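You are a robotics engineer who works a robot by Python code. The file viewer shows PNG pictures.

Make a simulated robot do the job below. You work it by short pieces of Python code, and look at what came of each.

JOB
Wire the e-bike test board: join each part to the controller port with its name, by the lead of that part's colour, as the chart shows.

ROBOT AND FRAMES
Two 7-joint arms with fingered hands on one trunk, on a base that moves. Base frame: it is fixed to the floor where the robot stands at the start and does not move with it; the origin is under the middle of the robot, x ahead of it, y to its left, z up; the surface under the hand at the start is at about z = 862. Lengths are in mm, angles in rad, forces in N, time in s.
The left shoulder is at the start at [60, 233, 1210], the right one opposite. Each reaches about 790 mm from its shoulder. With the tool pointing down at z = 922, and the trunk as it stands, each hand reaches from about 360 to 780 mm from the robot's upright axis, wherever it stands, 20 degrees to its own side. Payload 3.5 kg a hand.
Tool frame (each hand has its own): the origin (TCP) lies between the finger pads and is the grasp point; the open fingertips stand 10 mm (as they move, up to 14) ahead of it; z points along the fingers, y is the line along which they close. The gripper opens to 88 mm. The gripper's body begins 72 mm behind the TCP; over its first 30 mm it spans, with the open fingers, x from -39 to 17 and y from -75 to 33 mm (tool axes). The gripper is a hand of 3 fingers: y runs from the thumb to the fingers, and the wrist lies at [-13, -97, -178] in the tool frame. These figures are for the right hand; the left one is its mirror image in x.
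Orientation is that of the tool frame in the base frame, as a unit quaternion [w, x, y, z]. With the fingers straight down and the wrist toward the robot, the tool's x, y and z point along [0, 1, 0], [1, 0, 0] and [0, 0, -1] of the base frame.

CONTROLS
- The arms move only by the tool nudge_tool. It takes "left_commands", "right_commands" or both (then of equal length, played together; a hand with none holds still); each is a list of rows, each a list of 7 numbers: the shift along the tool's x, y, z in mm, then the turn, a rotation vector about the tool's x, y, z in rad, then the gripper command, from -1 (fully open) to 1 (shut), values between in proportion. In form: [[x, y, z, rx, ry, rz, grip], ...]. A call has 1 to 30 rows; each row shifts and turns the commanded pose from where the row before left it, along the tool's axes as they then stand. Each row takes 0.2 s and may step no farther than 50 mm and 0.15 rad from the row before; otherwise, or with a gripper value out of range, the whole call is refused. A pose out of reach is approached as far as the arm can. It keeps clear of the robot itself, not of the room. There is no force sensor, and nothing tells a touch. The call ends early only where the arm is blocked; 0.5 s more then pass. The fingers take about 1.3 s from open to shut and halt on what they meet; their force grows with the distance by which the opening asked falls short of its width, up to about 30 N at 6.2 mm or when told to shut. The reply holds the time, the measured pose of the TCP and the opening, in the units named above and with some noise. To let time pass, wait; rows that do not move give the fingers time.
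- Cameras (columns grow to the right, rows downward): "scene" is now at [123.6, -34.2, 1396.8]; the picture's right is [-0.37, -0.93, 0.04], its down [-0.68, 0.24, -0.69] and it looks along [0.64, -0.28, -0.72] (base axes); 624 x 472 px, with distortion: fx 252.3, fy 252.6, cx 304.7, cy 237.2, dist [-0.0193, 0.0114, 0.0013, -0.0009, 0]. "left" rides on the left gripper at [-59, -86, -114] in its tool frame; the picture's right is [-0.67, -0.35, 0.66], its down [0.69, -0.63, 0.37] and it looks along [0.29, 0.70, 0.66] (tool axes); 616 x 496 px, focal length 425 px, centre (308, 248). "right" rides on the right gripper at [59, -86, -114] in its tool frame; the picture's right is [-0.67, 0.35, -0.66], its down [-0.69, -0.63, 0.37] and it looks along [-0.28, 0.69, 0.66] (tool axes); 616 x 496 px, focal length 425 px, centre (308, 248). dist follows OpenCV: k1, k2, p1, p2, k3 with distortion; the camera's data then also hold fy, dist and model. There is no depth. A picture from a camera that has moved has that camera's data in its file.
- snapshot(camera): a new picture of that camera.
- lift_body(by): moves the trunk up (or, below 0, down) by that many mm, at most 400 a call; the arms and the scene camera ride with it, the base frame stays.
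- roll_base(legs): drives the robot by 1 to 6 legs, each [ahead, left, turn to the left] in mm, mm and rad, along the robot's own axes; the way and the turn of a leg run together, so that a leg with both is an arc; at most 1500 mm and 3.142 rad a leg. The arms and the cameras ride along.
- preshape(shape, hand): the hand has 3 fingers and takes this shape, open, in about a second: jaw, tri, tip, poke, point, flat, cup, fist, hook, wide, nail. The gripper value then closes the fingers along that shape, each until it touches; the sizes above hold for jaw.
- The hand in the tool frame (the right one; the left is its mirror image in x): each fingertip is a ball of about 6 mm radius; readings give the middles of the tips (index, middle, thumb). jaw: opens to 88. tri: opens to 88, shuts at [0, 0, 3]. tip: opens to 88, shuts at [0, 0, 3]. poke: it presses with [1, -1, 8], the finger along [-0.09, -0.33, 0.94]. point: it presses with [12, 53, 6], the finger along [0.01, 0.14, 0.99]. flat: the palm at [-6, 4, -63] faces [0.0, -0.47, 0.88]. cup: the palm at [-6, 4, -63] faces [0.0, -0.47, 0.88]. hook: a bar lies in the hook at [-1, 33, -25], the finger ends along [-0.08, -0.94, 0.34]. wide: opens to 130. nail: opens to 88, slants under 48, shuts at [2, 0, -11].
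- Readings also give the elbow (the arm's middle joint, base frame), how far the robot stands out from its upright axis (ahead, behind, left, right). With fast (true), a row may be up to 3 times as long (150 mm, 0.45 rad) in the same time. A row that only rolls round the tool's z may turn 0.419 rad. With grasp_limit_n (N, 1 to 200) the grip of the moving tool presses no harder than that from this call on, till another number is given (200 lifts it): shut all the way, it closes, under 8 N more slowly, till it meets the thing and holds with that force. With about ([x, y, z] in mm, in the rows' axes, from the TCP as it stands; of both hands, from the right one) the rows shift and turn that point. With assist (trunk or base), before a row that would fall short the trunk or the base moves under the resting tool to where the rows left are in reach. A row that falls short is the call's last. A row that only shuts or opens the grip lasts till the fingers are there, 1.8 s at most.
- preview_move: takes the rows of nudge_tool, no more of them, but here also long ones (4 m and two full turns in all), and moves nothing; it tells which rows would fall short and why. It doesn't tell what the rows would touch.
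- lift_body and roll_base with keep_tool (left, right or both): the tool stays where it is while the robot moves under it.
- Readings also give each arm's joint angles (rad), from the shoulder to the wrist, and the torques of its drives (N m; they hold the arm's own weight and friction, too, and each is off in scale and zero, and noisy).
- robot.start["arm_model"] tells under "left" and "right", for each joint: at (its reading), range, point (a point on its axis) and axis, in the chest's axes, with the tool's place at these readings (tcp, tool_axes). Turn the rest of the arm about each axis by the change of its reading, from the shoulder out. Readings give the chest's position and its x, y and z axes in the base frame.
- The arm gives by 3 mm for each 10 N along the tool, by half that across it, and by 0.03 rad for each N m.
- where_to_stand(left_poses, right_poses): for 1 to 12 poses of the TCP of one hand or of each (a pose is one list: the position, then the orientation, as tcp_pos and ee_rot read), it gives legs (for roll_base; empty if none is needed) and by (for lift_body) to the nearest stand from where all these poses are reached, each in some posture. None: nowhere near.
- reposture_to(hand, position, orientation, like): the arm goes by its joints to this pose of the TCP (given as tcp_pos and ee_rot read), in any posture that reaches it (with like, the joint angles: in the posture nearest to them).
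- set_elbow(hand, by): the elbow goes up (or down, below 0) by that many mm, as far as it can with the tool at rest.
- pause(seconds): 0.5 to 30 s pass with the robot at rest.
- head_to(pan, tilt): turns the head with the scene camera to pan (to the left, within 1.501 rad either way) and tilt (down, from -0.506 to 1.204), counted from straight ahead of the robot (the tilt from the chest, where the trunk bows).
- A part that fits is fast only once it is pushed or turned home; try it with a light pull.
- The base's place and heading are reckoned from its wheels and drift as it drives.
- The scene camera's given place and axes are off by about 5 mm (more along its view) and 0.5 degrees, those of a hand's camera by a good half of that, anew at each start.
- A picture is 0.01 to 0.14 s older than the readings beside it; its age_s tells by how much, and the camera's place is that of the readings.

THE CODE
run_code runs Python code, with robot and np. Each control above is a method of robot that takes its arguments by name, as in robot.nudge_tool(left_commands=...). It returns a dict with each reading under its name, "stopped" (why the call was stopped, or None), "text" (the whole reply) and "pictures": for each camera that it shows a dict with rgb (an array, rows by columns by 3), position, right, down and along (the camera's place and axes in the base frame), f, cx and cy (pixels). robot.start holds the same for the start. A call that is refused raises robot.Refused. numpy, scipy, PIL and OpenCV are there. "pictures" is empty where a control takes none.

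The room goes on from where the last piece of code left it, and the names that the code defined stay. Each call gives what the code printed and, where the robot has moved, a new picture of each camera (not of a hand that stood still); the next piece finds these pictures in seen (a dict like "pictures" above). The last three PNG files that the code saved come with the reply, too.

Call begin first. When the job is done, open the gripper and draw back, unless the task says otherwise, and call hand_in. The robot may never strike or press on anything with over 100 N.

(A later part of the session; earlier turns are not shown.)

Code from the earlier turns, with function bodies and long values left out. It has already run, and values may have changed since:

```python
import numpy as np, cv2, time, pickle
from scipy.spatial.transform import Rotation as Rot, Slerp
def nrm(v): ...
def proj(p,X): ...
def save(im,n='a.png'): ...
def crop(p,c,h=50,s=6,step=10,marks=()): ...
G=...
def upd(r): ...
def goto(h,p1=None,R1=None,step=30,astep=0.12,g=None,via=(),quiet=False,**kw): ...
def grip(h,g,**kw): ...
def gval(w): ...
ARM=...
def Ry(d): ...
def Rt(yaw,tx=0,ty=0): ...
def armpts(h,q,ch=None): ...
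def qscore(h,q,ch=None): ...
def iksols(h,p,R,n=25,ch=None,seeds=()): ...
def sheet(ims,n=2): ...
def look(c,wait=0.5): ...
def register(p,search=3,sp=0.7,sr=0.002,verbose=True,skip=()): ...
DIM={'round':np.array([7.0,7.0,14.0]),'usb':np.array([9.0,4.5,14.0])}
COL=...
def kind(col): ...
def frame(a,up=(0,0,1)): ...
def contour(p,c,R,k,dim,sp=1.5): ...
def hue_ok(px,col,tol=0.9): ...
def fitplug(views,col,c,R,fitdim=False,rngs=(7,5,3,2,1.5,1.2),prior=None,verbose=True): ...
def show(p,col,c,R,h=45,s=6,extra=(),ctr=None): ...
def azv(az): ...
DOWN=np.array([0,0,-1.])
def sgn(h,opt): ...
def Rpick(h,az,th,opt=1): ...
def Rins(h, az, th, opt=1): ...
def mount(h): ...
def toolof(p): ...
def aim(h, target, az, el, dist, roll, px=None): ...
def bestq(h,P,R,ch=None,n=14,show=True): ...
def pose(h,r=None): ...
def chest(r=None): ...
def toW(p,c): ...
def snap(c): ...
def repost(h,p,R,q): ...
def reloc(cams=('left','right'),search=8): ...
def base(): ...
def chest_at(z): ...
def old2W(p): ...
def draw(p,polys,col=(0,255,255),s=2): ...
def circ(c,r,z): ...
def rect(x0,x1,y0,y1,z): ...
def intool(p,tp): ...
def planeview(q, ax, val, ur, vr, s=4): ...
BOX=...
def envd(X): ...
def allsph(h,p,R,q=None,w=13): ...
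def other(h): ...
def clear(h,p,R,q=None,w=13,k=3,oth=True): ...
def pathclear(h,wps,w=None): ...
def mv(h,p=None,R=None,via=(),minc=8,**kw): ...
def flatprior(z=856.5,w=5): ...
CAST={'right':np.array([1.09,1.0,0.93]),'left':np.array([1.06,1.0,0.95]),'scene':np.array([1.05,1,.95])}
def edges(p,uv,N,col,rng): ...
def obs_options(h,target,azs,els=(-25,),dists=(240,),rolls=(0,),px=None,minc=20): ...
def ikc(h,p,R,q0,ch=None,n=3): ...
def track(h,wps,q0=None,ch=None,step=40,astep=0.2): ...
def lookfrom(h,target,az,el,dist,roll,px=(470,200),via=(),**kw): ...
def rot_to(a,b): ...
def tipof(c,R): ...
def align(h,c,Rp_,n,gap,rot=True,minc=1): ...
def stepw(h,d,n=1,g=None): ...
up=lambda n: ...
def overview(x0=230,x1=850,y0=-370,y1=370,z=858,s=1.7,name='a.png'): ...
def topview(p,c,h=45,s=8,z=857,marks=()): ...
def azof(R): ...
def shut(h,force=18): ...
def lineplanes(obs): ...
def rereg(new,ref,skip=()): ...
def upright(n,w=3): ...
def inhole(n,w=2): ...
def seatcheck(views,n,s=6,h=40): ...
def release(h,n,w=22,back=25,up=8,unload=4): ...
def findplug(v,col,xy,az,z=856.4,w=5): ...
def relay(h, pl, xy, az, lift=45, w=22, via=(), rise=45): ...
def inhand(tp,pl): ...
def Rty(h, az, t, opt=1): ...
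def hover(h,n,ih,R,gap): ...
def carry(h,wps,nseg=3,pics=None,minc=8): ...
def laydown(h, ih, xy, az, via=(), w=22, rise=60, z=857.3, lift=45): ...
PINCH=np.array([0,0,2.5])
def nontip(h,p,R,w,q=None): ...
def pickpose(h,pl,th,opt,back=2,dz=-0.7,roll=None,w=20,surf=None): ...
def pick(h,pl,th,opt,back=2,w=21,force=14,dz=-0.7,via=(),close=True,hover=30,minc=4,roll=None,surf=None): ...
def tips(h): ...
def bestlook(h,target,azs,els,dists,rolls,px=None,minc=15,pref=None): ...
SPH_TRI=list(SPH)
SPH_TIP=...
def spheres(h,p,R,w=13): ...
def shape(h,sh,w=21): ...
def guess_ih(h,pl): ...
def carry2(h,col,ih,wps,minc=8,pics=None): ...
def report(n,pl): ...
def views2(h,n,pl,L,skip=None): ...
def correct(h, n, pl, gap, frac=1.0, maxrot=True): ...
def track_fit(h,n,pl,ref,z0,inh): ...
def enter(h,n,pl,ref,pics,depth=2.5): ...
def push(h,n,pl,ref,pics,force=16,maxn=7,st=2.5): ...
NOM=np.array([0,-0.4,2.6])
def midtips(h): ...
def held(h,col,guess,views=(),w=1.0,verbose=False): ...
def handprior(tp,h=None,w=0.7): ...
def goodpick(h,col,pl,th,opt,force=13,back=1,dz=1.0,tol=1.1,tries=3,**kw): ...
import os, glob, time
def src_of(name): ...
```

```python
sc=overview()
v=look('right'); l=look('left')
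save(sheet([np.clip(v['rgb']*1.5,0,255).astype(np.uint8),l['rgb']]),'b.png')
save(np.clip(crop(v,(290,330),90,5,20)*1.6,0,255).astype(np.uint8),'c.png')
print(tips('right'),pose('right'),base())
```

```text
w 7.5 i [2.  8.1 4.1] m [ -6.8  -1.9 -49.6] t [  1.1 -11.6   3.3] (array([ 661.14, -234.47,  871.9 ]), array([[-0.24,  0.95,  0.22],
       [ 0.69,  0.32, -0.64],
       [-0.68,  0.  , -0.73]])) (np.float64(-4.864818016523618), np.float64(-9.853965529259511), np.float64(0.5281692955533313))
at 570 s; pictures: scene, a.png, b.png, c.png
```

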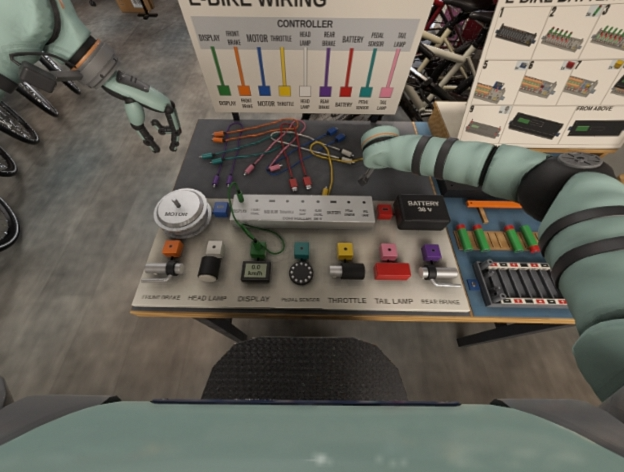

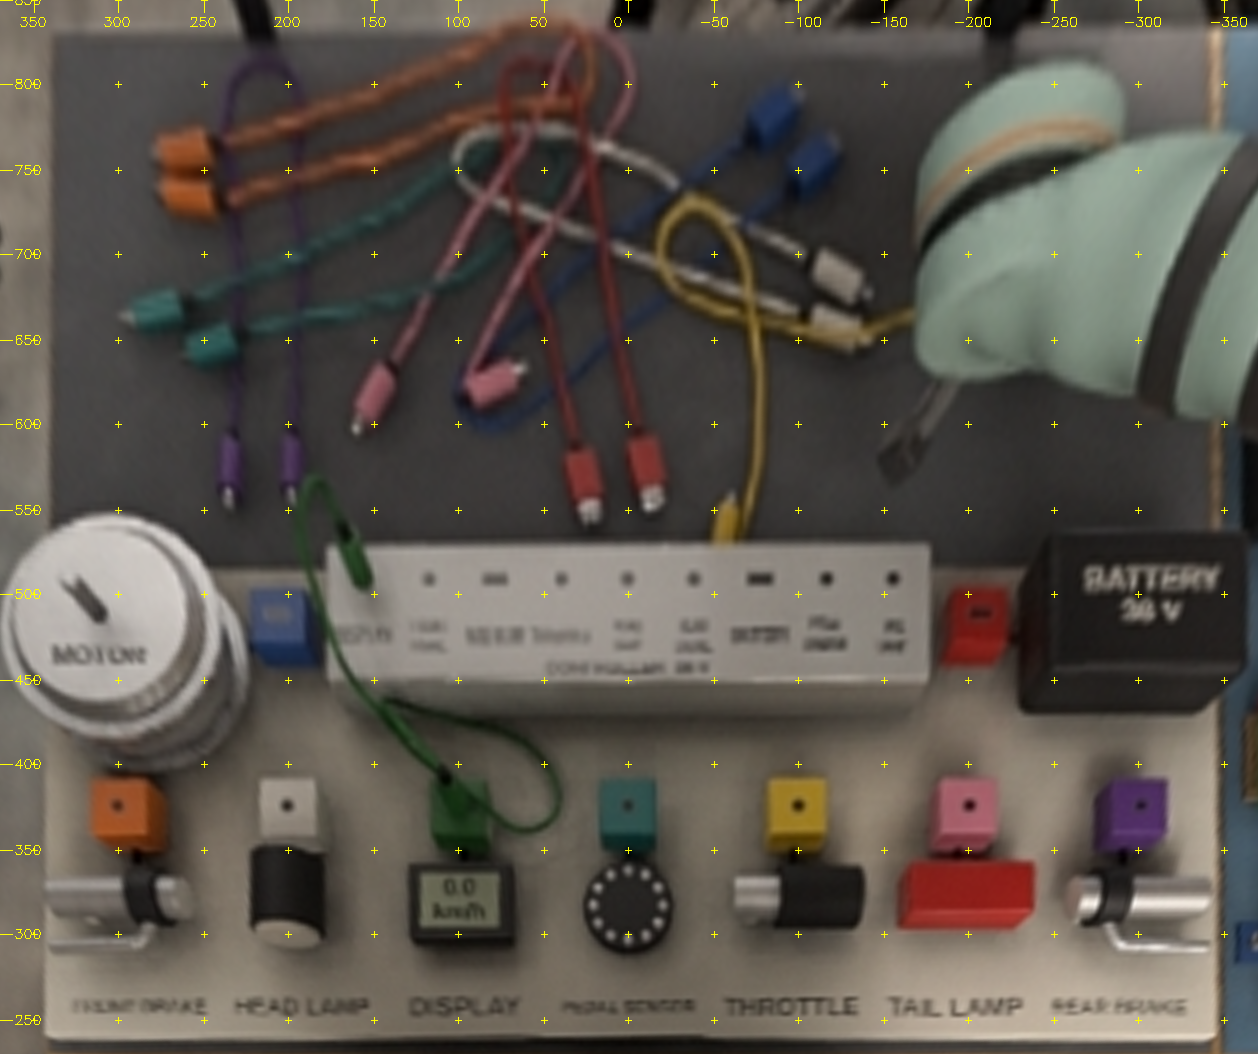

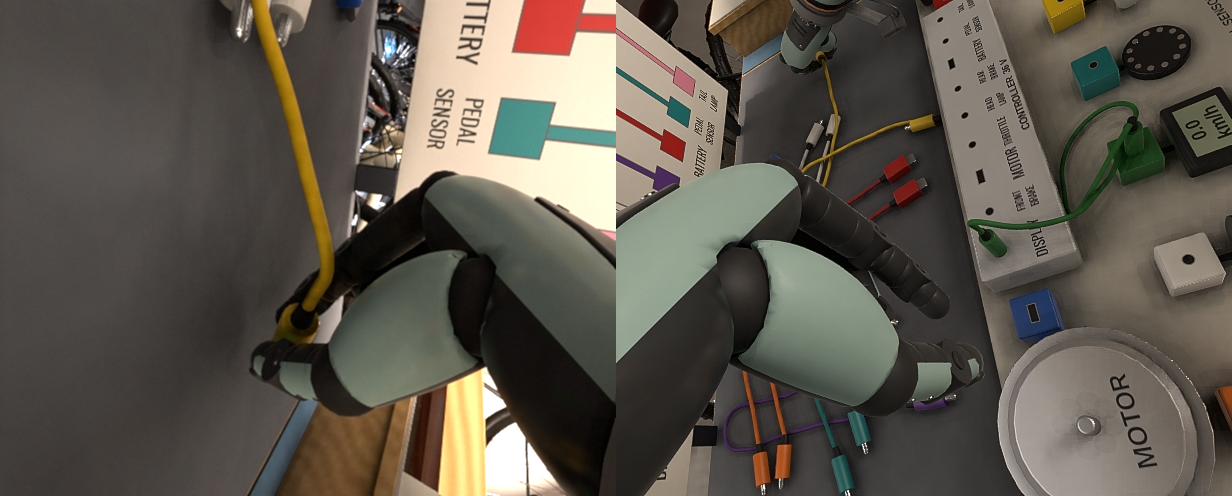

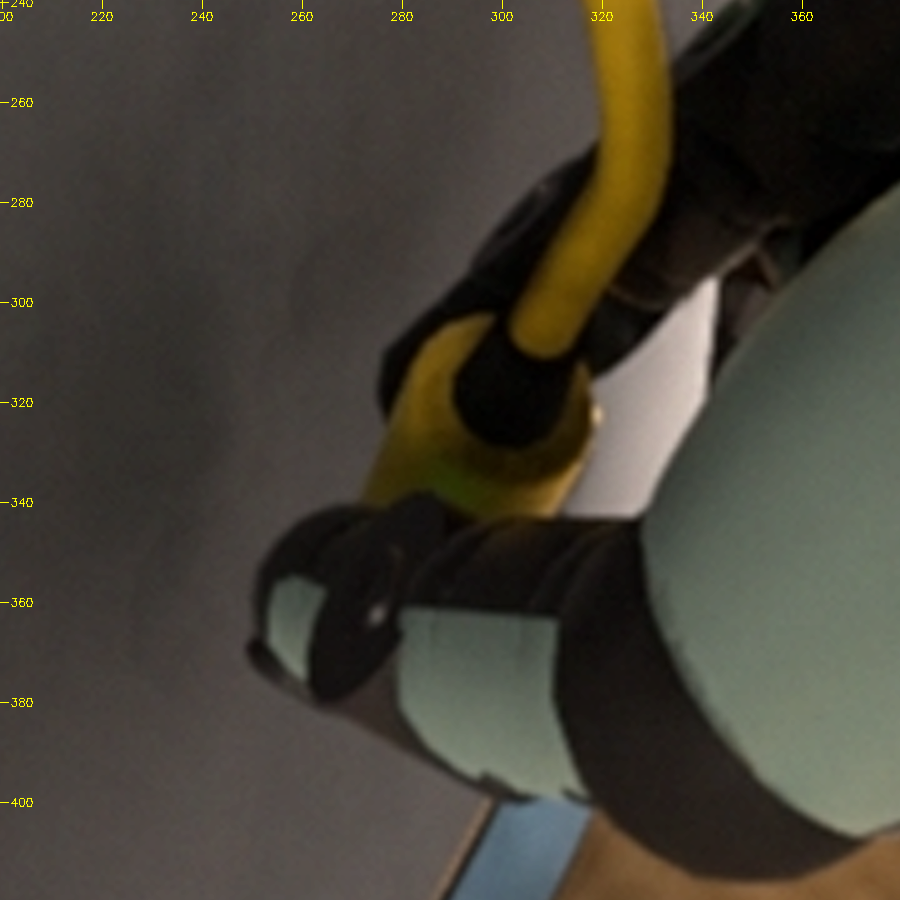

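```python
code='''
def bright(v,col,c,target=150):
    u=proj(v,c).round().astype(int); im=v['rgb']; a=im[max(0,u[1]-35):u[1]+35,max(0,u[0]-35):u[0]+35].reshape(-1,3).astype(float)
    ok=hue_ok(a/CAST[v['cam']],col)
    if ok.sum()<20: return v
    g=np.clip(max(COL[col])/np.percentile(a[ok].max(1),70)*0.9,1,3); q=dict(v); q['rgb']=np.clip(im*g,0,255).astype(np.uint8); return q
def fscore(views,col,c,R):
    sc=0;k=kind(col)
    for x in views:
        Lc,N=contour(x,c,R,k,DIM[k]); t,ok=edges(x,proj(x,c+(Lc*DIM[k])@R.T),N,col,1.5); sc+=(ok*np.exp(-(t/0.8)**2)).sum()
    return sc
def ihmake(h,opt,th,behind=0):
    t=np.radians(th); a=np.array([sgn(h,opt)*np.cos(t),0,np.sin(t)]); y=np.array([0,1.,0]); return midtips(h)+a*behind,np.c_[y,np.cross(a,y),a]
def heldm(h,col,opt,ths=(25,40,55,70),bs=(-3,1,4),views=(),w=1.0):
    G.h=h; v=register(look(h),verbose=False); tp=toolof(v); t,R=tp; v=bright(v,col,t); best=[]
    for th in ths:
        for b in bs:
            g=ihmake(h,opt,th,b); pl=fitplug([v]+list(views),col,t+R@g[0],R@g[1],prior=handprior(tp,h,w),verbose=False,rngs=(6,4,2.5,1.5))
            best.append((fscore([v]+list(views),col,*pl),pl))
    best.sort(key=lambda x:-x[0]); pl=best[0][1]; print('   scores',[round(b[0]) for b in best[:5]])
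    c=R.T@(pl[0]-t); Rl=R.T@pl[1]; a=Rl[:,2]; d=c-midtips(h); al=d@a; off=d-al*a; out=nrm(np.array([0,0,1.])-a*a[2])
    G.out=off@out; G.th=np.degrees(np.arctan2(a[2],a[0]*sgn(h,opt)))
    print('   th %.1f ytilt %.1f behind %.1f outward %.1f y %.1f | %s'%(G.th,np.degrees(np.arcsin(a[1])),al,G.out,off[1],tips(h)))
    return (c,Rl),pl,v
'''
open('lib43.py','w').write(code); exec(code)
t0=time.time()
ih,pl,v=heldm('right','yellow',2); print(time.time()-t0)
save(show(v,'yellow',*pl,h=60,s=7),'a.png'); print(pl[0],pl[1][:,2])
```

```text
scores [44, 43, 42, 22, 19]
   th 61.5 ytilt 2.1 behind 1.2 outward -3.9 y -0.0 | w 7.5 i [2.  8.1 4.1] m [ -6.8  -1.9 -49.6] t [  1.1 -11.6   3.3]
3.1316661834716797
[ 660.85 -238.84  872.22] [ 0.34 -0.89 -0.32]
at 570 s; pictures: scene, a.png
```

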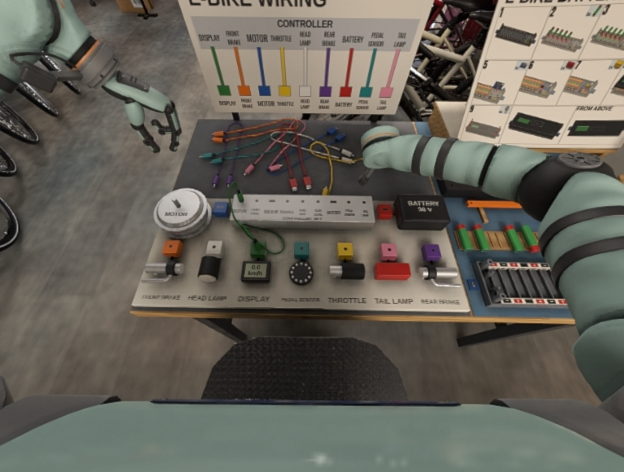

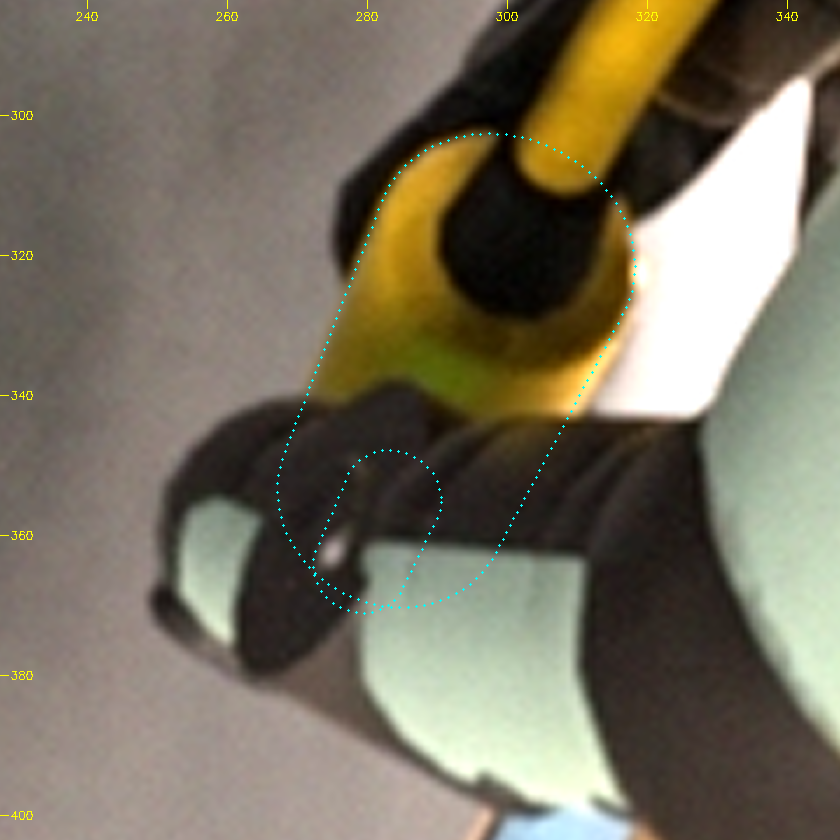

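```python
pics=[show(v,'yellow',*pl,h=60,s=4)]
for k in range(3):
    upd(robot.pause(seconds=4))
    ih,pl,v=heldm('right','yellow',2,ths=(55,65),bs=(1,)); pics.append(show(v,'yellow',*pl,h=60,s=4))
save(sheet(pics,4)[:, :1900],'a.png')
```

```text
scores [45, 24]
   th 61.8 ytilt 0.0 behind -0.9 outward -3.7 y 0.1 | w 7.7 i [0.4 8.4 3.8] m [ -6.8  -1.9 -49.6] t [ -0.2 -11.4   2.3]
   scores [42, 19]
   th 63.0 ytilt 0.2 behind -0.2 outward -3.7 y 0.1 | w 10.3 i [0.5 8.3 2.6] m [ -6.8  -1.9 -49.6] t [  1.1 -11.4   1.8]
   scores [22, 5]
   th 81.6 ytilt 1.8 behind -1.6 outward -0.1 y -0.0 | w 9.6 i [1.1 8.6 3.5] m [ -6.8  -1.9 -49.6] t [ -0.2 -10.6   1. ]
at 584 s; pictures: scene, a.png
```

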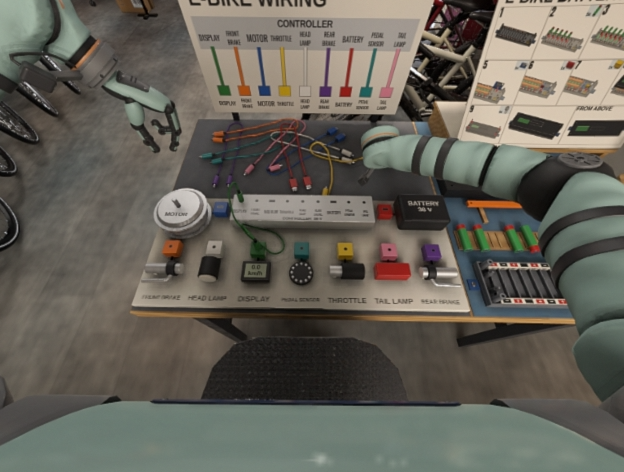

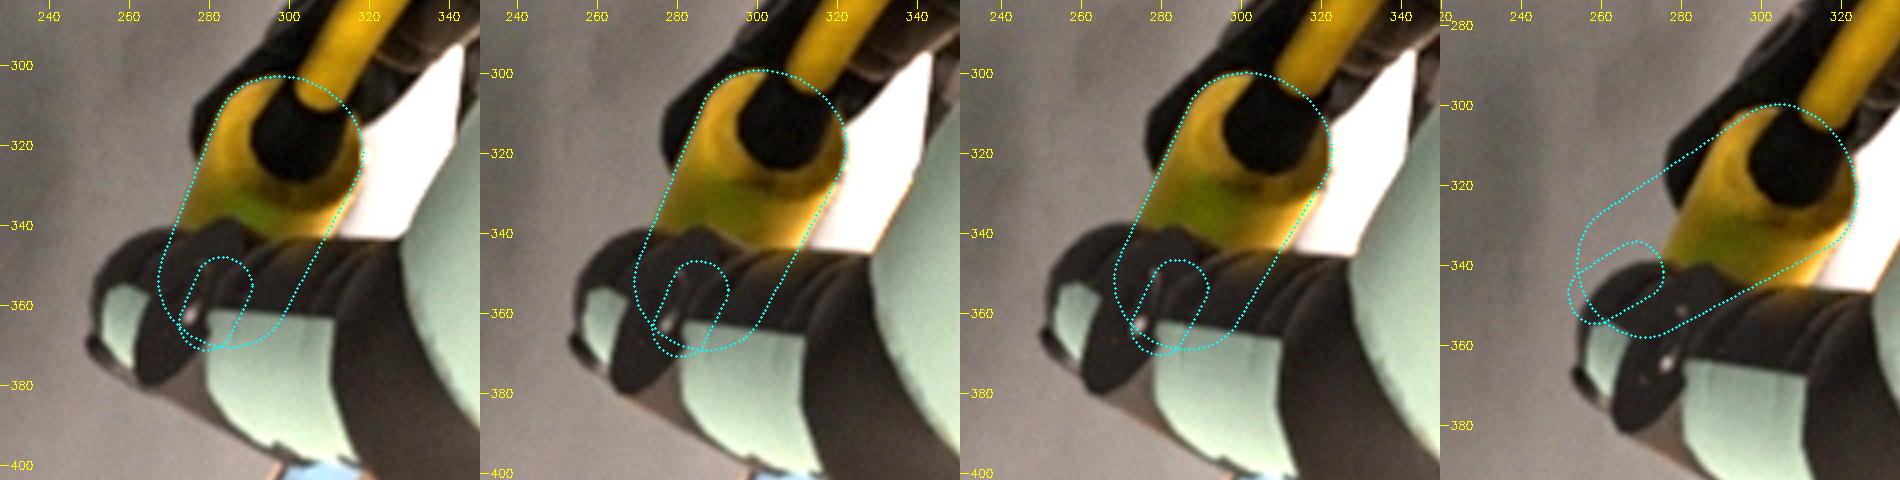

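```python
code='''
def ihinfo(h,opt,ih,pre=''):
    c,Rl=ih; a=Rl[:,2]; d=c-midtips(h); al=d@a; off=d-al*a; out=nrm(np.cross([0,1.,0],a))*(-sgn(h,opt))
    G.out=off@out; G.th=np.degrees(np.arctan2(a[2],a[0]*sgn(h,opt))); G.behind=al
    print(pre,'th %.1f ytilt %.1f behind %.1f outward %.1f y %.1f w %.1f'%(G.th,np.degrees(np.arcsin(a[1])),al,G.out,off[1],G.last[h+'_grip_width']))
def held2(h,col,opt,prev,views=(),wide=False,v=None):
    G.h=h; v=v or register(look(h,0.5),verbose=False); tp=toolof(v); t,R=tp; v=bright(v,col,t); best=[]; m=midtips(h); V=[v]+list(views)
    def pr(c,Rp_):
        cl=R.T@(c-t); a=R.T@Rp_[:,2]; d=m-cl; d=d-a*(d@a); r=np.r_[d*[.08,2,.08],a[1]*10]
        if kind(col)=='usb': r=np.r_[r,(R.T@Rp_[:,1])[1]*20]
        return r
    def go(dt,db):
        Q=Ry(dt); c=m+Q@(prev[0]-m)+db*(Q@prev[1][:,2]); pl=fitplug(V,col,t+R@c,R@Q@prev[1],prior=pr,verbose=False,rngs=(5,3.5,2.5,1.5))
        best.append((fscore(V,col,*pl),pl))
    for dt,db in((0,0),(8,0),(-8,0),(0,2.5),(0,-2.5)): go(dt,db)
    sc=sorted([b[0] for b in best])
    if wide or sc[-2]<0.85*sc[-1] or sc[-1]<30:
        for dt in(-36,-24,-14,14,24,36):
            for db in(-2.5,2.5): go(dt,db)
    best.sort(key=lambda x:-x[0]); pl=best[0][1]; G.score=best[0][0]
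    ih=(R.T@(pl[0]-t),R.T@pl[1]); ihinfo(h,opt,ih,'   sc %s'%[round(b[0]) for b in best[:3]]); G.ih=ih; G.pl=pl
    return ih,pl,v
def carry3(h,col,opt,ih,wps,minc=8,pics=None,maxout=5.5):
    for p1,R1 in wps:
        mv(h,p1,R1,step=15,astep=0.08,quiet=True,minc=minc)
        if G.last[h+'_grip_width']<2.5: raise RuntimeError('lost')
        print(pose(h)[0].round(),end=''); ih,pl,v=held2(h,col,opt,ih)
        if pics is not None: pics.append(show(v,col,*pl,h=55,s=3))
        if G.last[h+'_grip_width']<2.5: raise RuntimeError('lost')
        if abs(G.out)>maxout: print('slipping'); break
    return ih,pl,v
'''
open('lib44.py','w').write(code); exec(code)
h='right'; col='yellow'
g=ihmake(h,2,62,-0.3); g=(g[0]+3.7*np.array([np.sin(np.radians(62)),0,np.cos(np.radians(62))])*[1,0,-1]*np.array([1,1,1]),g[1])
ih,pl,v=held2(h,col,2,g,wide=True); pics=[show(v,col,*pl,h=55,s=3)]
try:
    ih,pl,v=carry3(h,col,2,ih,[([655,-225,905],Rt(19,0,-40)),([635,-190,935],Rt(35,0,-28)),([600,-130,950],Rt(50,0,-8))],pics=pics)
finally:
    save(sheet(pics,5),'b.png')
```

```text
sc [38, 38, 24] th 65.0 ytilt 1.3 behind 0.7 outward -3.4 y -0.0 w 9.3
[ 655. -225.  905.]   sc [34, 33, 32] th 62.7 ytilt 3.9 behind -1.2 outward -3.9 y -0.2 w 8.7
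[ 634. -191.  935.]   sc [41, 41, 41] th 58.7 ytilt -0.6 behind -0.9 outward -4.6 y 0.1 w 6.1
[ 599. -130.  951.]   sc [27, 26, 24] th 66.7 ytilt -1.2 behind -1.7 outward -8.8 y 0.0 w 5.3
slipping
at 590 s; pictures: scene, right, b.png
```

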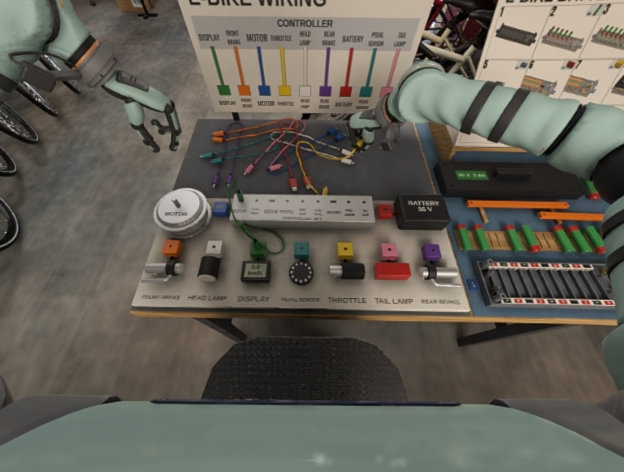

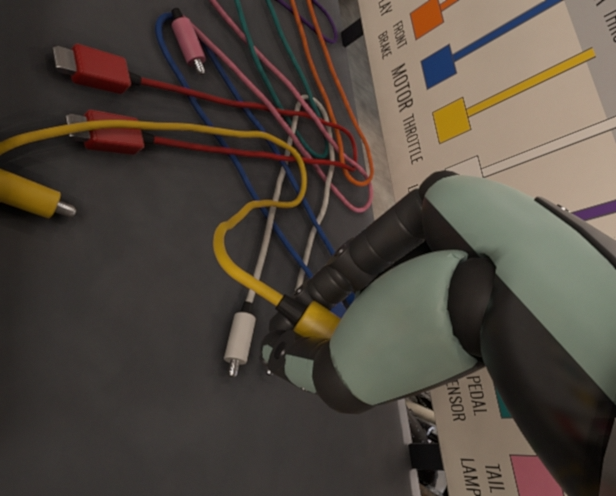

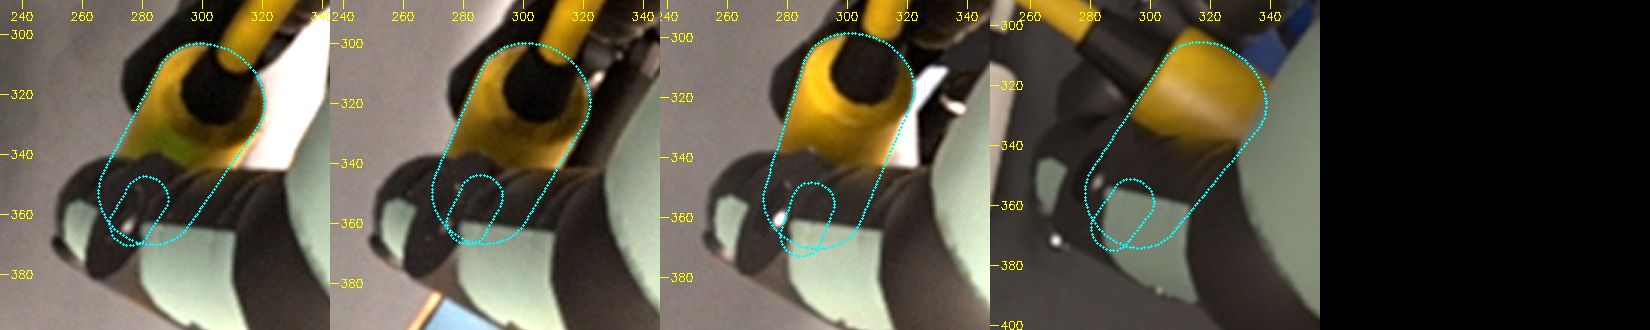

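```python
h='right'
mv(h,[630,-200,900],Rt(20,0,-10),step=15,astep=0.08)
v=look(h); pics=[v['rgb']]
goto(h,[635,-215,862],Rt(15,0,0),step=8)
v=look(h); pics.append(v['rgb'])
grip(h,gval(34)); upd(robot.pause(seconds=0.5))
v=look(h); pics.append(v['rgb'])
goto(h,[635,-215,930],Rt(15,0,0),step=10)
v=look(h); pics.append(v['rgb'])
save(sheet(pics,2),'b.png'); sc=overview()
```

```text
right at [ 630.62 -199.34  900.2 ] err [0.62 0.66 0.2 ] ang 0.005 w 5.3
   q [ 1.35  0.91 -1.36  1.46  1.22 -1.02  0.96] clr (40.6, 'itip', 'table')
right at [ 634.24 -216.21  861.  ] err [-0.76 -1.21 -1.  ] ang 0.011 w 5.3
right at [ 633.19 -214.33  930.1 ] err [-1.81  0.67  0.1 ] ang 0.002 w 33.7
at 600 s; pictures: scene, right, b.png, a.png
```

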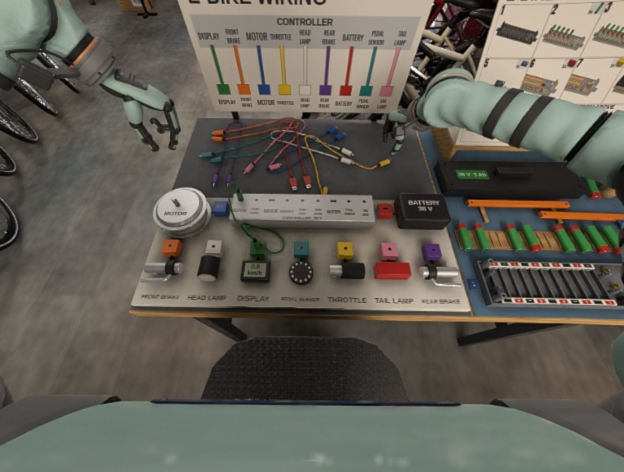

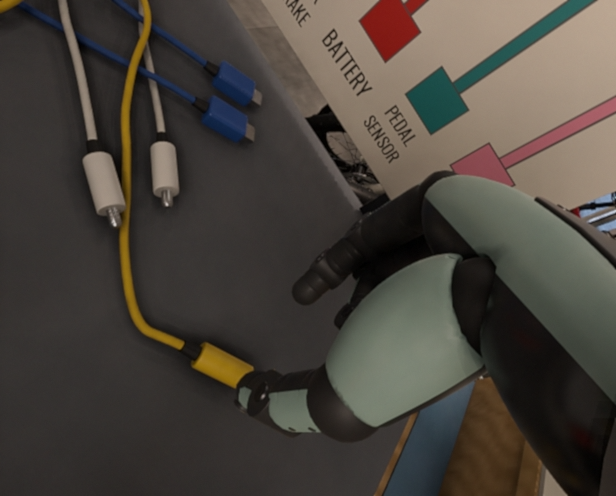

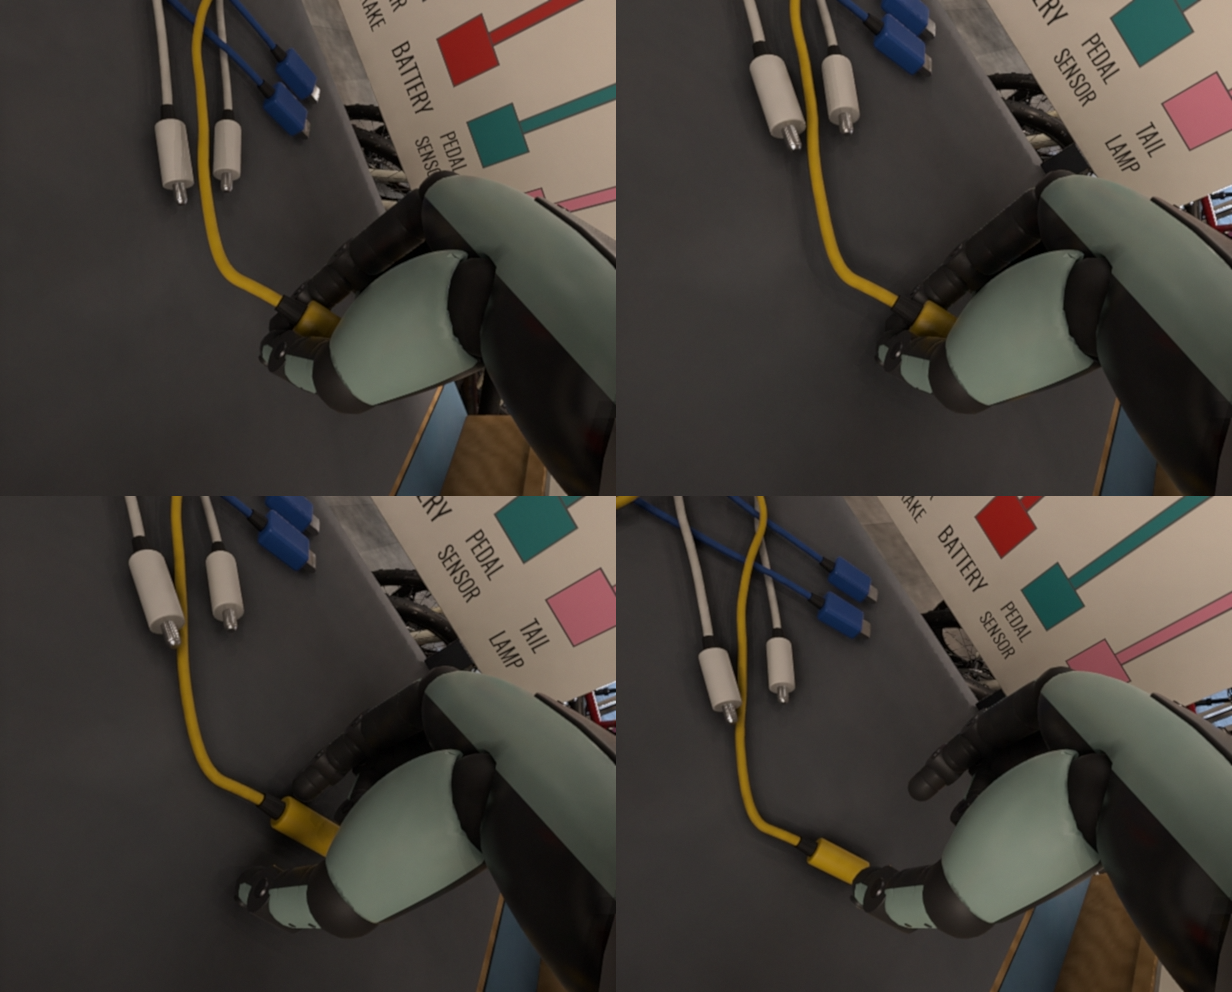

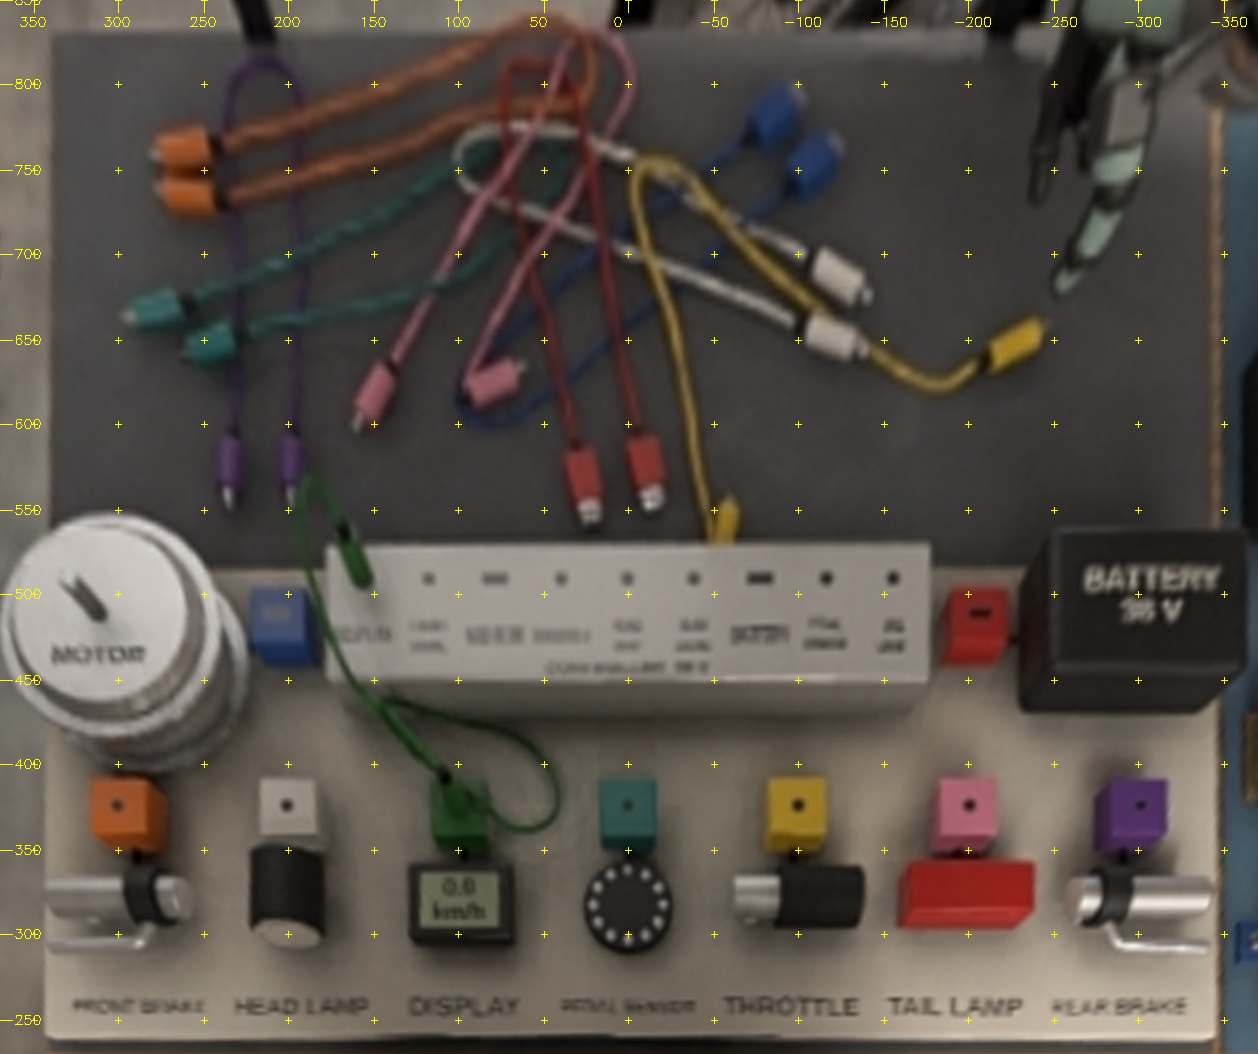

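```python
code='''
def sph(h,p,R,sh,w=13,q=None,ch=None):
    S=np.array([s[1:] for s in(SPH_TIP if sh=='tip' else SPH_TRI)],float); n=[s[0] for s in(SPH_TIP if sh=='tip' else SPH_TRI)]; L=S[:,:3].copy(); L[:,1]+=S[:,4]*(w-13)/2
    if h=='left': L[:,0]*=-1
    X=p+L@R.T; r=S[:,3]
    if q is not None:
        P,_=armpts(h,q,ch); P=P[1:15]; X=np.vstack([X,P]); r=np.r_[r,np.full(len(P),50)]; n=n+['arm%d'%i for i in range(len(P))]
    return X,r,n
def sdist(A,B,k=2):
    D=np.linalg.norm(A[0][:,None]-B[0][None],axis=2)-A[1][:,None]-B[1][None]; o=np.argsort(D.ravel())[:k]
    return [(round(float(D.ravel()[x]),1),A[2][x//D.shape[1]],B[2][x%D.shape[1]]) for x in o]
def senv(A,skip=('ttip','itip','mtip','tdip','idip','mdip')):
    d,e=envd(A[0]); d=d-A[1]; o=[(round(float(d[i]),1),A[2][i],e[i]) for i in range(len(d)) if A[2][i] not in skip]; return min(o)
def gpose(h,c,az,th,opt,s):
    R=Rpick(h,az,th,opt); return np.array(c,float)+azv(az)*s-R@PINCH,R
'''
open('lib45.py','w').write(code); exec(code)
print(ARM['left']['rng'].T)
t0=time.time()
ch=chest_at(1150)
for B,s in(('left',-1),):
  for xy in((600,-150),(660,-150),(660,-50),(600,-50)):
    for az in(30,50,70,90,110,130):
        p,R=gpose(B,[*xy,869],s*az,65,1,-7.5); so=iksols(B,p,R,n=8,ch=ch)
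        if so: print(B,xy,s*az,'%.2f'%so[0][0],so[0][1],senv(sph(B,p,R,'tri',13,so[0][1],ch)),{k:round(float(v),2) for k,v in qscore(B,so[0][1],ch).items()})
        else: print(B,xy,s*az,'none')
print(time.time()-t0)
```

```text
[[-1.15 -0.4  -2.57  0.03 -2.86 -2.86 -3.  ]
 [ 2.97  2.57  2.57  2.51  2.86  2.86  3.  ]]
left (600, -150) -30 2.54 [ 1.28 -0.1  -1.36  0.95  0.36 -1.69 -2.71] (-25.3, 'flange', 'ctrl') {'m': 0.29, 'z': 933.71, 'body': 139.54, 'sv': 0.27}
left (600, -150) -50 2.56 [ 1.22  0.14 -1.36  1.22  2.58  1.31 -0.58] (-25.3, 'flange', 'ctrl') {'m': 0.28, 'z': 933.63, 'body': 167.99, 'sv': 0.35}
left (600, -150) -70 2.20 [ 0.88  0.1  -0.79  1.25  0.03 -0.69  2.26] (-49.1, 'arm10', 'rel_s_green') {'m': 0.5, 'z': 916.12, 'body': 141.97, 'sv': 0.3}
left (600, -150) -90 2.75 [ 1.46  0.35 -1.74  1.08  2.25  0.28  0.56] (-12.2, 'wrist', 'ctrl') {'m': 0.61, 'z': 933.7, 'body': 199.44, 'sv': 0.14}
left (600, -150) -110 3.46 [ 1.2   0.08 -0.7   0.53  2.22 -0.79  0.05] (-5.0, 'arm10', 'rel_c_green') {'m': 0.48, 'z': 933.69, 'body': 163.86, 'sv': 0.1}
left (600, -150) -130 none
left (660, -150) -30 4.90 [ 1.44 -0.28 -1.5   0.38  0.42 -1.24 -2.82] (-21.4, 'flange', 'ctrl') {'m': 0.12, 'z': 933.73, 'body': 121.21, 'sv': 0.07}
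left (660, -150) -50 2.95 [ 1.02 -0.14 -0.66  0.86  2.33  0.86 -0.88] (-19.0, 'arm8', 'rel_s_green') {'m': 0.27, 'z': 933.64, 'body': 121.51, 'sv': 0.22}
left (660, -150) -70 2.95 [ 0.94 -0.16 -0.28  0.87  0.16 -0.45  1.53] (-34.9, 'arm8', 'rel_s_green') {'m': 0.24, 'z': 925.87, 'body': 115.79, 'sv': 0.24}
left (660, -150) -90 3.50 [ 1.4   0.12 -1.55  0.5   0.26  0.25  2.42] (15.0, 'arm12', 'ctrl') {'m': 0.47, 'z': 933.74, 'body': 170.56, 'sv': 0.1}
left (660, -150) -110 none
left (660, -150) -130 none
left (660, -50) -30 1.70 [ 1.6   0.17 -1.93  1.1   0.78 -1.46 -2.42] (-21.4, 'flange', 'ctrl') {'m': 0.57, 'z': 933.69, 'body': 176.58, 'sv': 0.32}
left (660, -50) -50 2.63 [ 0.9   0.21 -0.8   1.25  2.55  0.93 -0.96] (-18.7, 'arm8', 'parts') {'m': 0.31, 'z': 924.19, 'body': 163.46, 'sv': 0.32}
left (660, -50) -70 1.65 [ 0.92  0.3  -0.73  1.18  0.33 -0.48  1.96] (-25.6, 'arm12', 'plug_c_green') {'m': 0.7, 'z': 931.15, 'body': 181.33, 'sv': 0.27}
left (660, -50) -90 2.84 [ 1.12  0.38 -0.95  0.86  2.11 -0.35  0.3 ] (-12.2, 'arm11', 'rel_c_green') {'m': 0.75, 'z': 933.71, 'body': 201.67, 'sv': 0.13}
left (660, -50) -110 none
left (660, -50) -130 none
left (600, -50) -30 3.09 [ 1.99 -0.06 -2.46  1.38  1.19 -1.4  -1.92] (-25.3, 'flange', 'ctrl') {'m': 0.11, 'z': 933.64, 'body': 140.5, 'sv': 0.37}
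left (600, -50) -50 1.74 [ 1.56  0.43 -1.91  1.54  0.39 -1.36 -2.45] (-25.3, 'flange', 'ctrl') {'m': 0.55, 'z': 933.67, 'body': 207.79, 'sv': 0.4}
left (600, -50) -70 1.71 [ 0.84  0.44 -0.88  1.49  0.15 -0.66  2.35] (-25.3, 'flange', 'ctrl') {'m': 0.65, 'z': 927.29, 'body': 199.94, 'sv': 0.34}
left (600, -50) -90 1.60 [ 1.16  0.61 -1.3   1.29  0.34 -0.07  2.23] (-28.7, 'arm12', 'rel_c_green') {'m': 0.77, 'z': 933.73, 'body': 234.01, 'sv': 0.26}
left (600, -50) -110 2.48 [ 1.51  0.45 -1.99  0.84 -2.2  -0.74 -0.71] (14.9, 'arm12', 'rel_c_green') {'m': 0.57, 'z': 933.77, 'body': 212.49, 'sv': 0.17}
left (600, -50) -130 none
4.364117383956909
at 600 s; pictures: none, as the robot has not moved
```

```python
code='''
def hoposes(A,c,az,beta,phi,rollA=0,opt=2,sA=4,sB=-8.5):
    # az: direction of the pin (horizontal part), beta: pitch below the horizontal; phi: direction of B's fingers side in A's (y,z) plane
    a=np.cos(np.radians(beta))*azv(az)+np.sin(np.radians(beta))*DOWN; zA=-np.sin(np.radians(beta))*azv(az)+np.cos(np.radians(beta))*DOWN
    zA=Rot.from_rotvec(a*np.radians(rollA)).apply(zA); xA=sgn(A,opt)*a; RA=np.c_[xA,np.cross(zA,xA),zA]
    yB=np.cos(np.radians(phi))*RA[:,1]+np.sin(np.radians(phi))*zA; RB=np.c_[np.cross(yB,a),yB,a]; c=np.array(c,float)
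    return (c+a*sA-RA@PINCH,RA),(c+a*sB-RB@PINCH,RB)
'''
open('lib46.py','w').write(code); exec(code)
t0=time.time(); ch=chest_at(1180); res=[]; cacheA={}
for c in([620,-40,980],):
  for az in(-60,-80,-100,-120,-140,-160):
    for beta in(50,70,90):
      (pA,RA),_=hoposes('right',c,az,beta,100); sa=iksols('right',pA,RA,n=6,ch=ch)
      if not sa: print(az,beta,'A none'); continue
      SA=sph('right',pA,RA,'tri',11,sa[0][1],ch); line='az %d beta %d A %.2f %s'%(az,beta,sa[0][0],senv(SA))
      for phi in(103,-110):
        _,(pB,RB)=hoposes('right',c,az,beta,phi); sb=iksols('left',pB,RB,n=6,ch=ch)
        if not sb: line+=' | %d none'%phi; continue
        SB=sph('left',pB,RB,'tri',11,sb[0][1],ch); big=lambda S:(S[0][12:],S[1][12:],S[2][12:])
        line+=' | %d B %.2f %s %s'%(phi,sb[0][0],sdist(SA,SB,1)[0][0],sdist(big(SA),big(SB),1))
      print(line)
print(time.time()-t0)
```

```text
az -60 beta 50 A 0.64 (91.2, 'arm8', 'bat') | 103 none | -110 B 0.35 1.3 [(98.7, 'palm', 'palm')]
-60 70 A none
-60 90 A none
az -80 beta 50 A 0.00 (87.3, 'arm8', 'bat') | 103 none | -110 none
az -80 beta 70 A 0.07 (85.7, 'wrist', 'bat') | 103 none | -110 none
az -80 beta 90 A 2.37 (14.2, 'arm12', 'bat') | 103 none | -110 none
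az -100 beta 50 A 0.00 (113.8, 'arm10', 'bat') | 103 none | -110 none
az -100 beta 70 A 1.38 (76.2, 'flange', 'ctrl') | 103 none | -110 none
az -100 beta 90 A 1.20 (15.8, 'wrist', 'bat') | 103 none | -110 none
az -120 beta 50 A 1.39 (114.8, 'flange', 'ctrl') | 103 none | -110 none
az -120 beta 70 A 1.61 (0.7, 'arm7', 'parts') | 103 none | -110 none
az -120 beta 90 A 1.11 (16.8, 'wrist', 'ctrl') | 103 none | -110 none
az -140 beta 50 A 1.42 (108.8, 'sens', 'ctrl') | 103 none | -110 none
az -140 beta 70 A 1.98 (-3.8, 'arm7', 'parts') | 103 none | -110 none
az -140 beta 90 A 1.38 (17.1, 'wrist', 'ctrl') | 103 none | -110 none
az -160 beta 50 A 0.97 (107.0, 'sens', 'ctrl') | 103 none | -110 none
az -160 beta 70 A 1.50 (70.5, 'flange', 'ctrl') | 103 none | -110 none
az -160 beta 90 A 3.23 (-13.3, 'arm8', 'parts') | 103 B 1.27 2.3 [(50.3, 'cam', 'arm11')] | -110 none
5.165470123291016
at 600 s; pictures: none, as the robot has not moved
```

```python
t0=time.time(); ch=chest_at(1190)
for c in([540,-40,1000],):
  for az in(-20,-45,-70,-95,-120,-150):
    for beta in(45,65,85):
      (pA,RA),_=hoposes('right',c,az,beta,100); sa=iksols('right',pA,RA,n=8,ch=ch)
      if not sa: print(az,beta,'A none'); continue
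      SA=sph('right',pA,RA,'tri',11,sa[0][1],ch); line='az %d beta %d A %.2f %s'%(az,beta,sa[0][0],senv(SA)[0])
      for phi in(103,-110):
        _,(pB,RB)=hoposes('right',c,az,beta,phi); sb=iksols('left',pB,RB,n=8,ch=ch)
        if not sb: line+=' | %d none'%phi; continue
        SB=sph('left',pB,RB,'tri',11,sb[0][1],ch); big=lambda S:(S[0][12:],S[1][12:],S[2][12:])
        line+=' | %d B %.2f env %s %s %s'%(phi,sb[0][0],senv(SB)[0],sdist(SA,SB,1)[0][0],sdist(big(SA),big(SB),1)[0][0])
      print(line)
print(time.time()-t0)
```

```text
-20 45 A none
-20 65 A none
-20 85 A none
az -45 beta 45 A 1.50 131.3 | 103 B 0.00 env 106.3 2.3 77.1 | -110 B 0.00 env 77.5 1.3 98.7
az -45 beta 65 A 0.40 84.5 | 103 B 1.22 env 122.5 2.3 77.1 | -110 B 0.00 env 130.5 1.3 98.7
az -45 beta 85 A 2.56 81.3 | 103 none | -110 B 0.00 env 144.7 1.3 98.7
az -70 beta 45 A 0.75 126.4 | 103 B 0.00 env 109.4 2.3 77.1 | -110 B 0.00 env 63.8 1.3 98.7
az -70 beta 65 A 0.49 104.4 | 103 B 0.99 env 124.3 2.3 77.1 | -110 B 0.00 env 123.3 1.3 98.7
az -70 beta 85 A 1.57 46.8 | 103 none | -110 B 0.00 env 142.1 1.3 98.7
az -95 beta 45 A 0.41 124.3 | 103 B 0.17 env 113.2 2.3 77.1 | -110 B 1.13 env 69.4 1.3 98.7
az -95 beta 65 A 0.00 99.3 | 103 B 2.02 env 127.3 2.3 77.1 | -110 B 0.89 env 125.0 1.3 98.7
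az -95 beta 85 A 0.52 47.1 | 103 none | -110 B 1.05 env 140.5 1.3 98.7
az -120 beta 45 A 1.21 120.2 | 103 B 1.08 env 120.4 2.3 77.1 | -110 none
az -120 beta 65 A 0.78 99.2 | 103 B 1.31 env 132.6 2.3 77.1 | -110 none
az -120 beta 85 A 1.18 55.3 | 103 B 2.04 env 141.4 2.3 77.1 | -110 none
az -150 beta 45 A 1.22 113.7 | 103 none | -110 none
az -150 beta 65 A 1.43 83.1 | 103 B 0.47 env 140.4 2.3 50.4 | -110 none
az -150 beta 85 A 0.51 55.8 | 103 B 0.30 env 146.4 2.3 77.1 | -110 none
6.31490421295166
at 600 s; pictures: none, as the robot has not moved
```

```python
h='right'; col='yellow'
shape(h,'tri',26); print(tips(h))
mv(h,[630,-270,915],Rt(35,0,0))
v=register(look(h)); pl=findplug(bright(v,col,[645,-225,857]),col,(643,-224),-57)
save(sheet([show(v,col,*pl,h=70,s=5),v['rgb']]),'a.png')
```

```text
w 25.4 i [ 6.9 17.1  3.3] m [-7.5 18.4  2.6] t [  0.  -14.5   1.9]
right at [ 632.69 -269.06  914.9 ] err [ 2.69  0.94 -0.1 ] ang 0.003 w 25.0
   q [ 1.24  1.04 -1.18  1.26  1.85 -0.9   0.05] clr (50.6, 'flange', 'stand')
right reg 0 rms -1.00 d [0. 0. 0.] [0. 0. 0.]
yellow c [ 644.88 -223.99  856.45] axis [0.486, -0.874, -0.004] az -60.9 n [(113, 113)] mad 0.30
at 605 s; pictures: scene, right, a.png
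```

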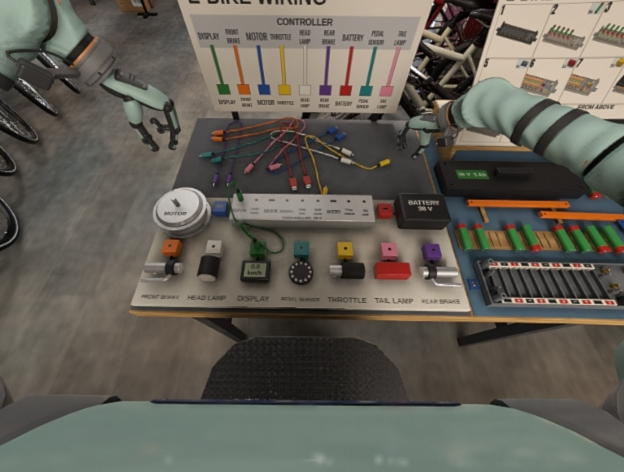

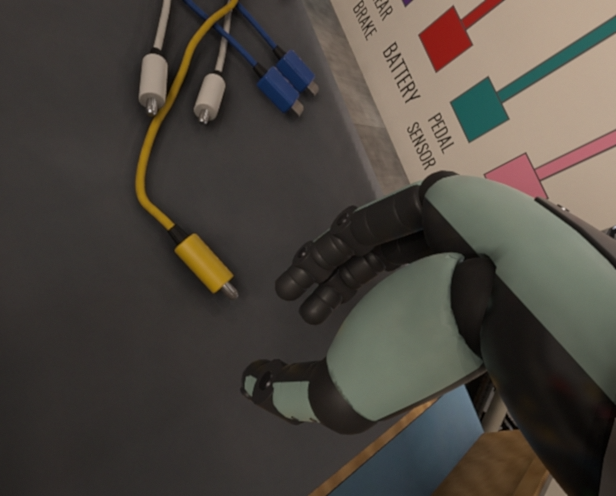

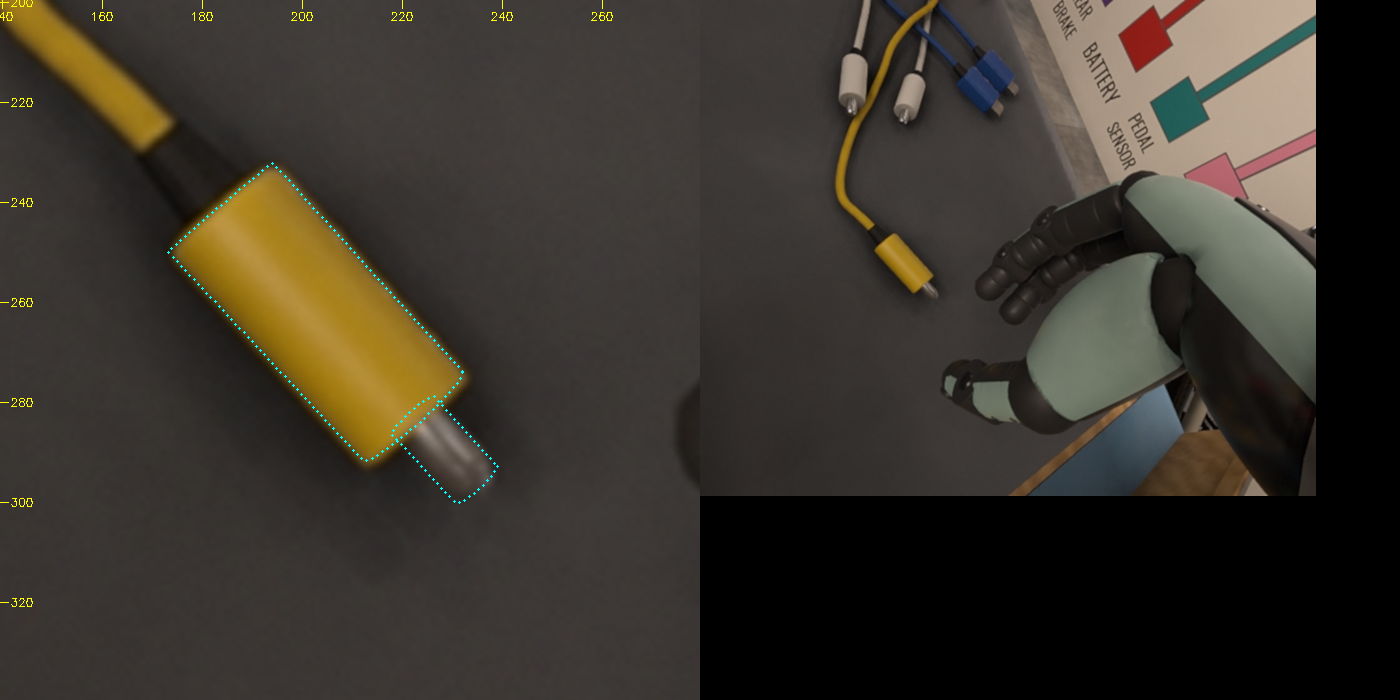

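```python
pick(h,pl,0,2,back=-3.5,w=25,force=11,dz=0.6,roll=0)
ih=guess_ih(h,pl)
ih,p2,v=held2(h,col,2,ih); pics=[show(v,col,*p2,h=60,s=5)]
stepw(h,[0,0,15],3)
ih,p2,v=held2(h,col,2,ih); pics.append(show(v,col,*p2,h=60,s=5)); print(tips(h))
save(sheet(pics,2),'a.png')
```

```text
clear [(31.4, 'ipip', 'table'), (31.4, 'mpip', 'table'), (41.4, 'tmcp', 'table')]
right at [ 646.47 -230.24  890.8 ] err [-0.11 -3.2   1.4 ] ang 0.005 w 25.0
   q [ 1.27  0.93 -1.26  1.23  1.66 -0.83  0.3 ] clr (30.4, 'itip', 'table')
down err [1.74 1.18 0.9 ] [[7.0, 19.2, 4.0], [-7.3, 18.5, 3.3], [0.1, -20.2, 2.3]]
width 8.9 [[7.8, 9.0, 2.8], [-7.9, 9.2, 3.0], [0.1, -12.9, 2.1]]
   sc [70, 70, 70] th 3.6 ytilt 3.7 behind -0.8 outward 1.8 y -0.2 w 8.9
   sc [70, 70, 70] th 2.5 ytilt 4.6 behind -0.4 outward 1.9 y -0.3 w 8.9
w 8.9 i [7.8 9.  2.8] m [-7.9  9.2  3. ] t [  0.1 -12.9   2.1]
at 612 s; pictures: scene, right, a.png
```

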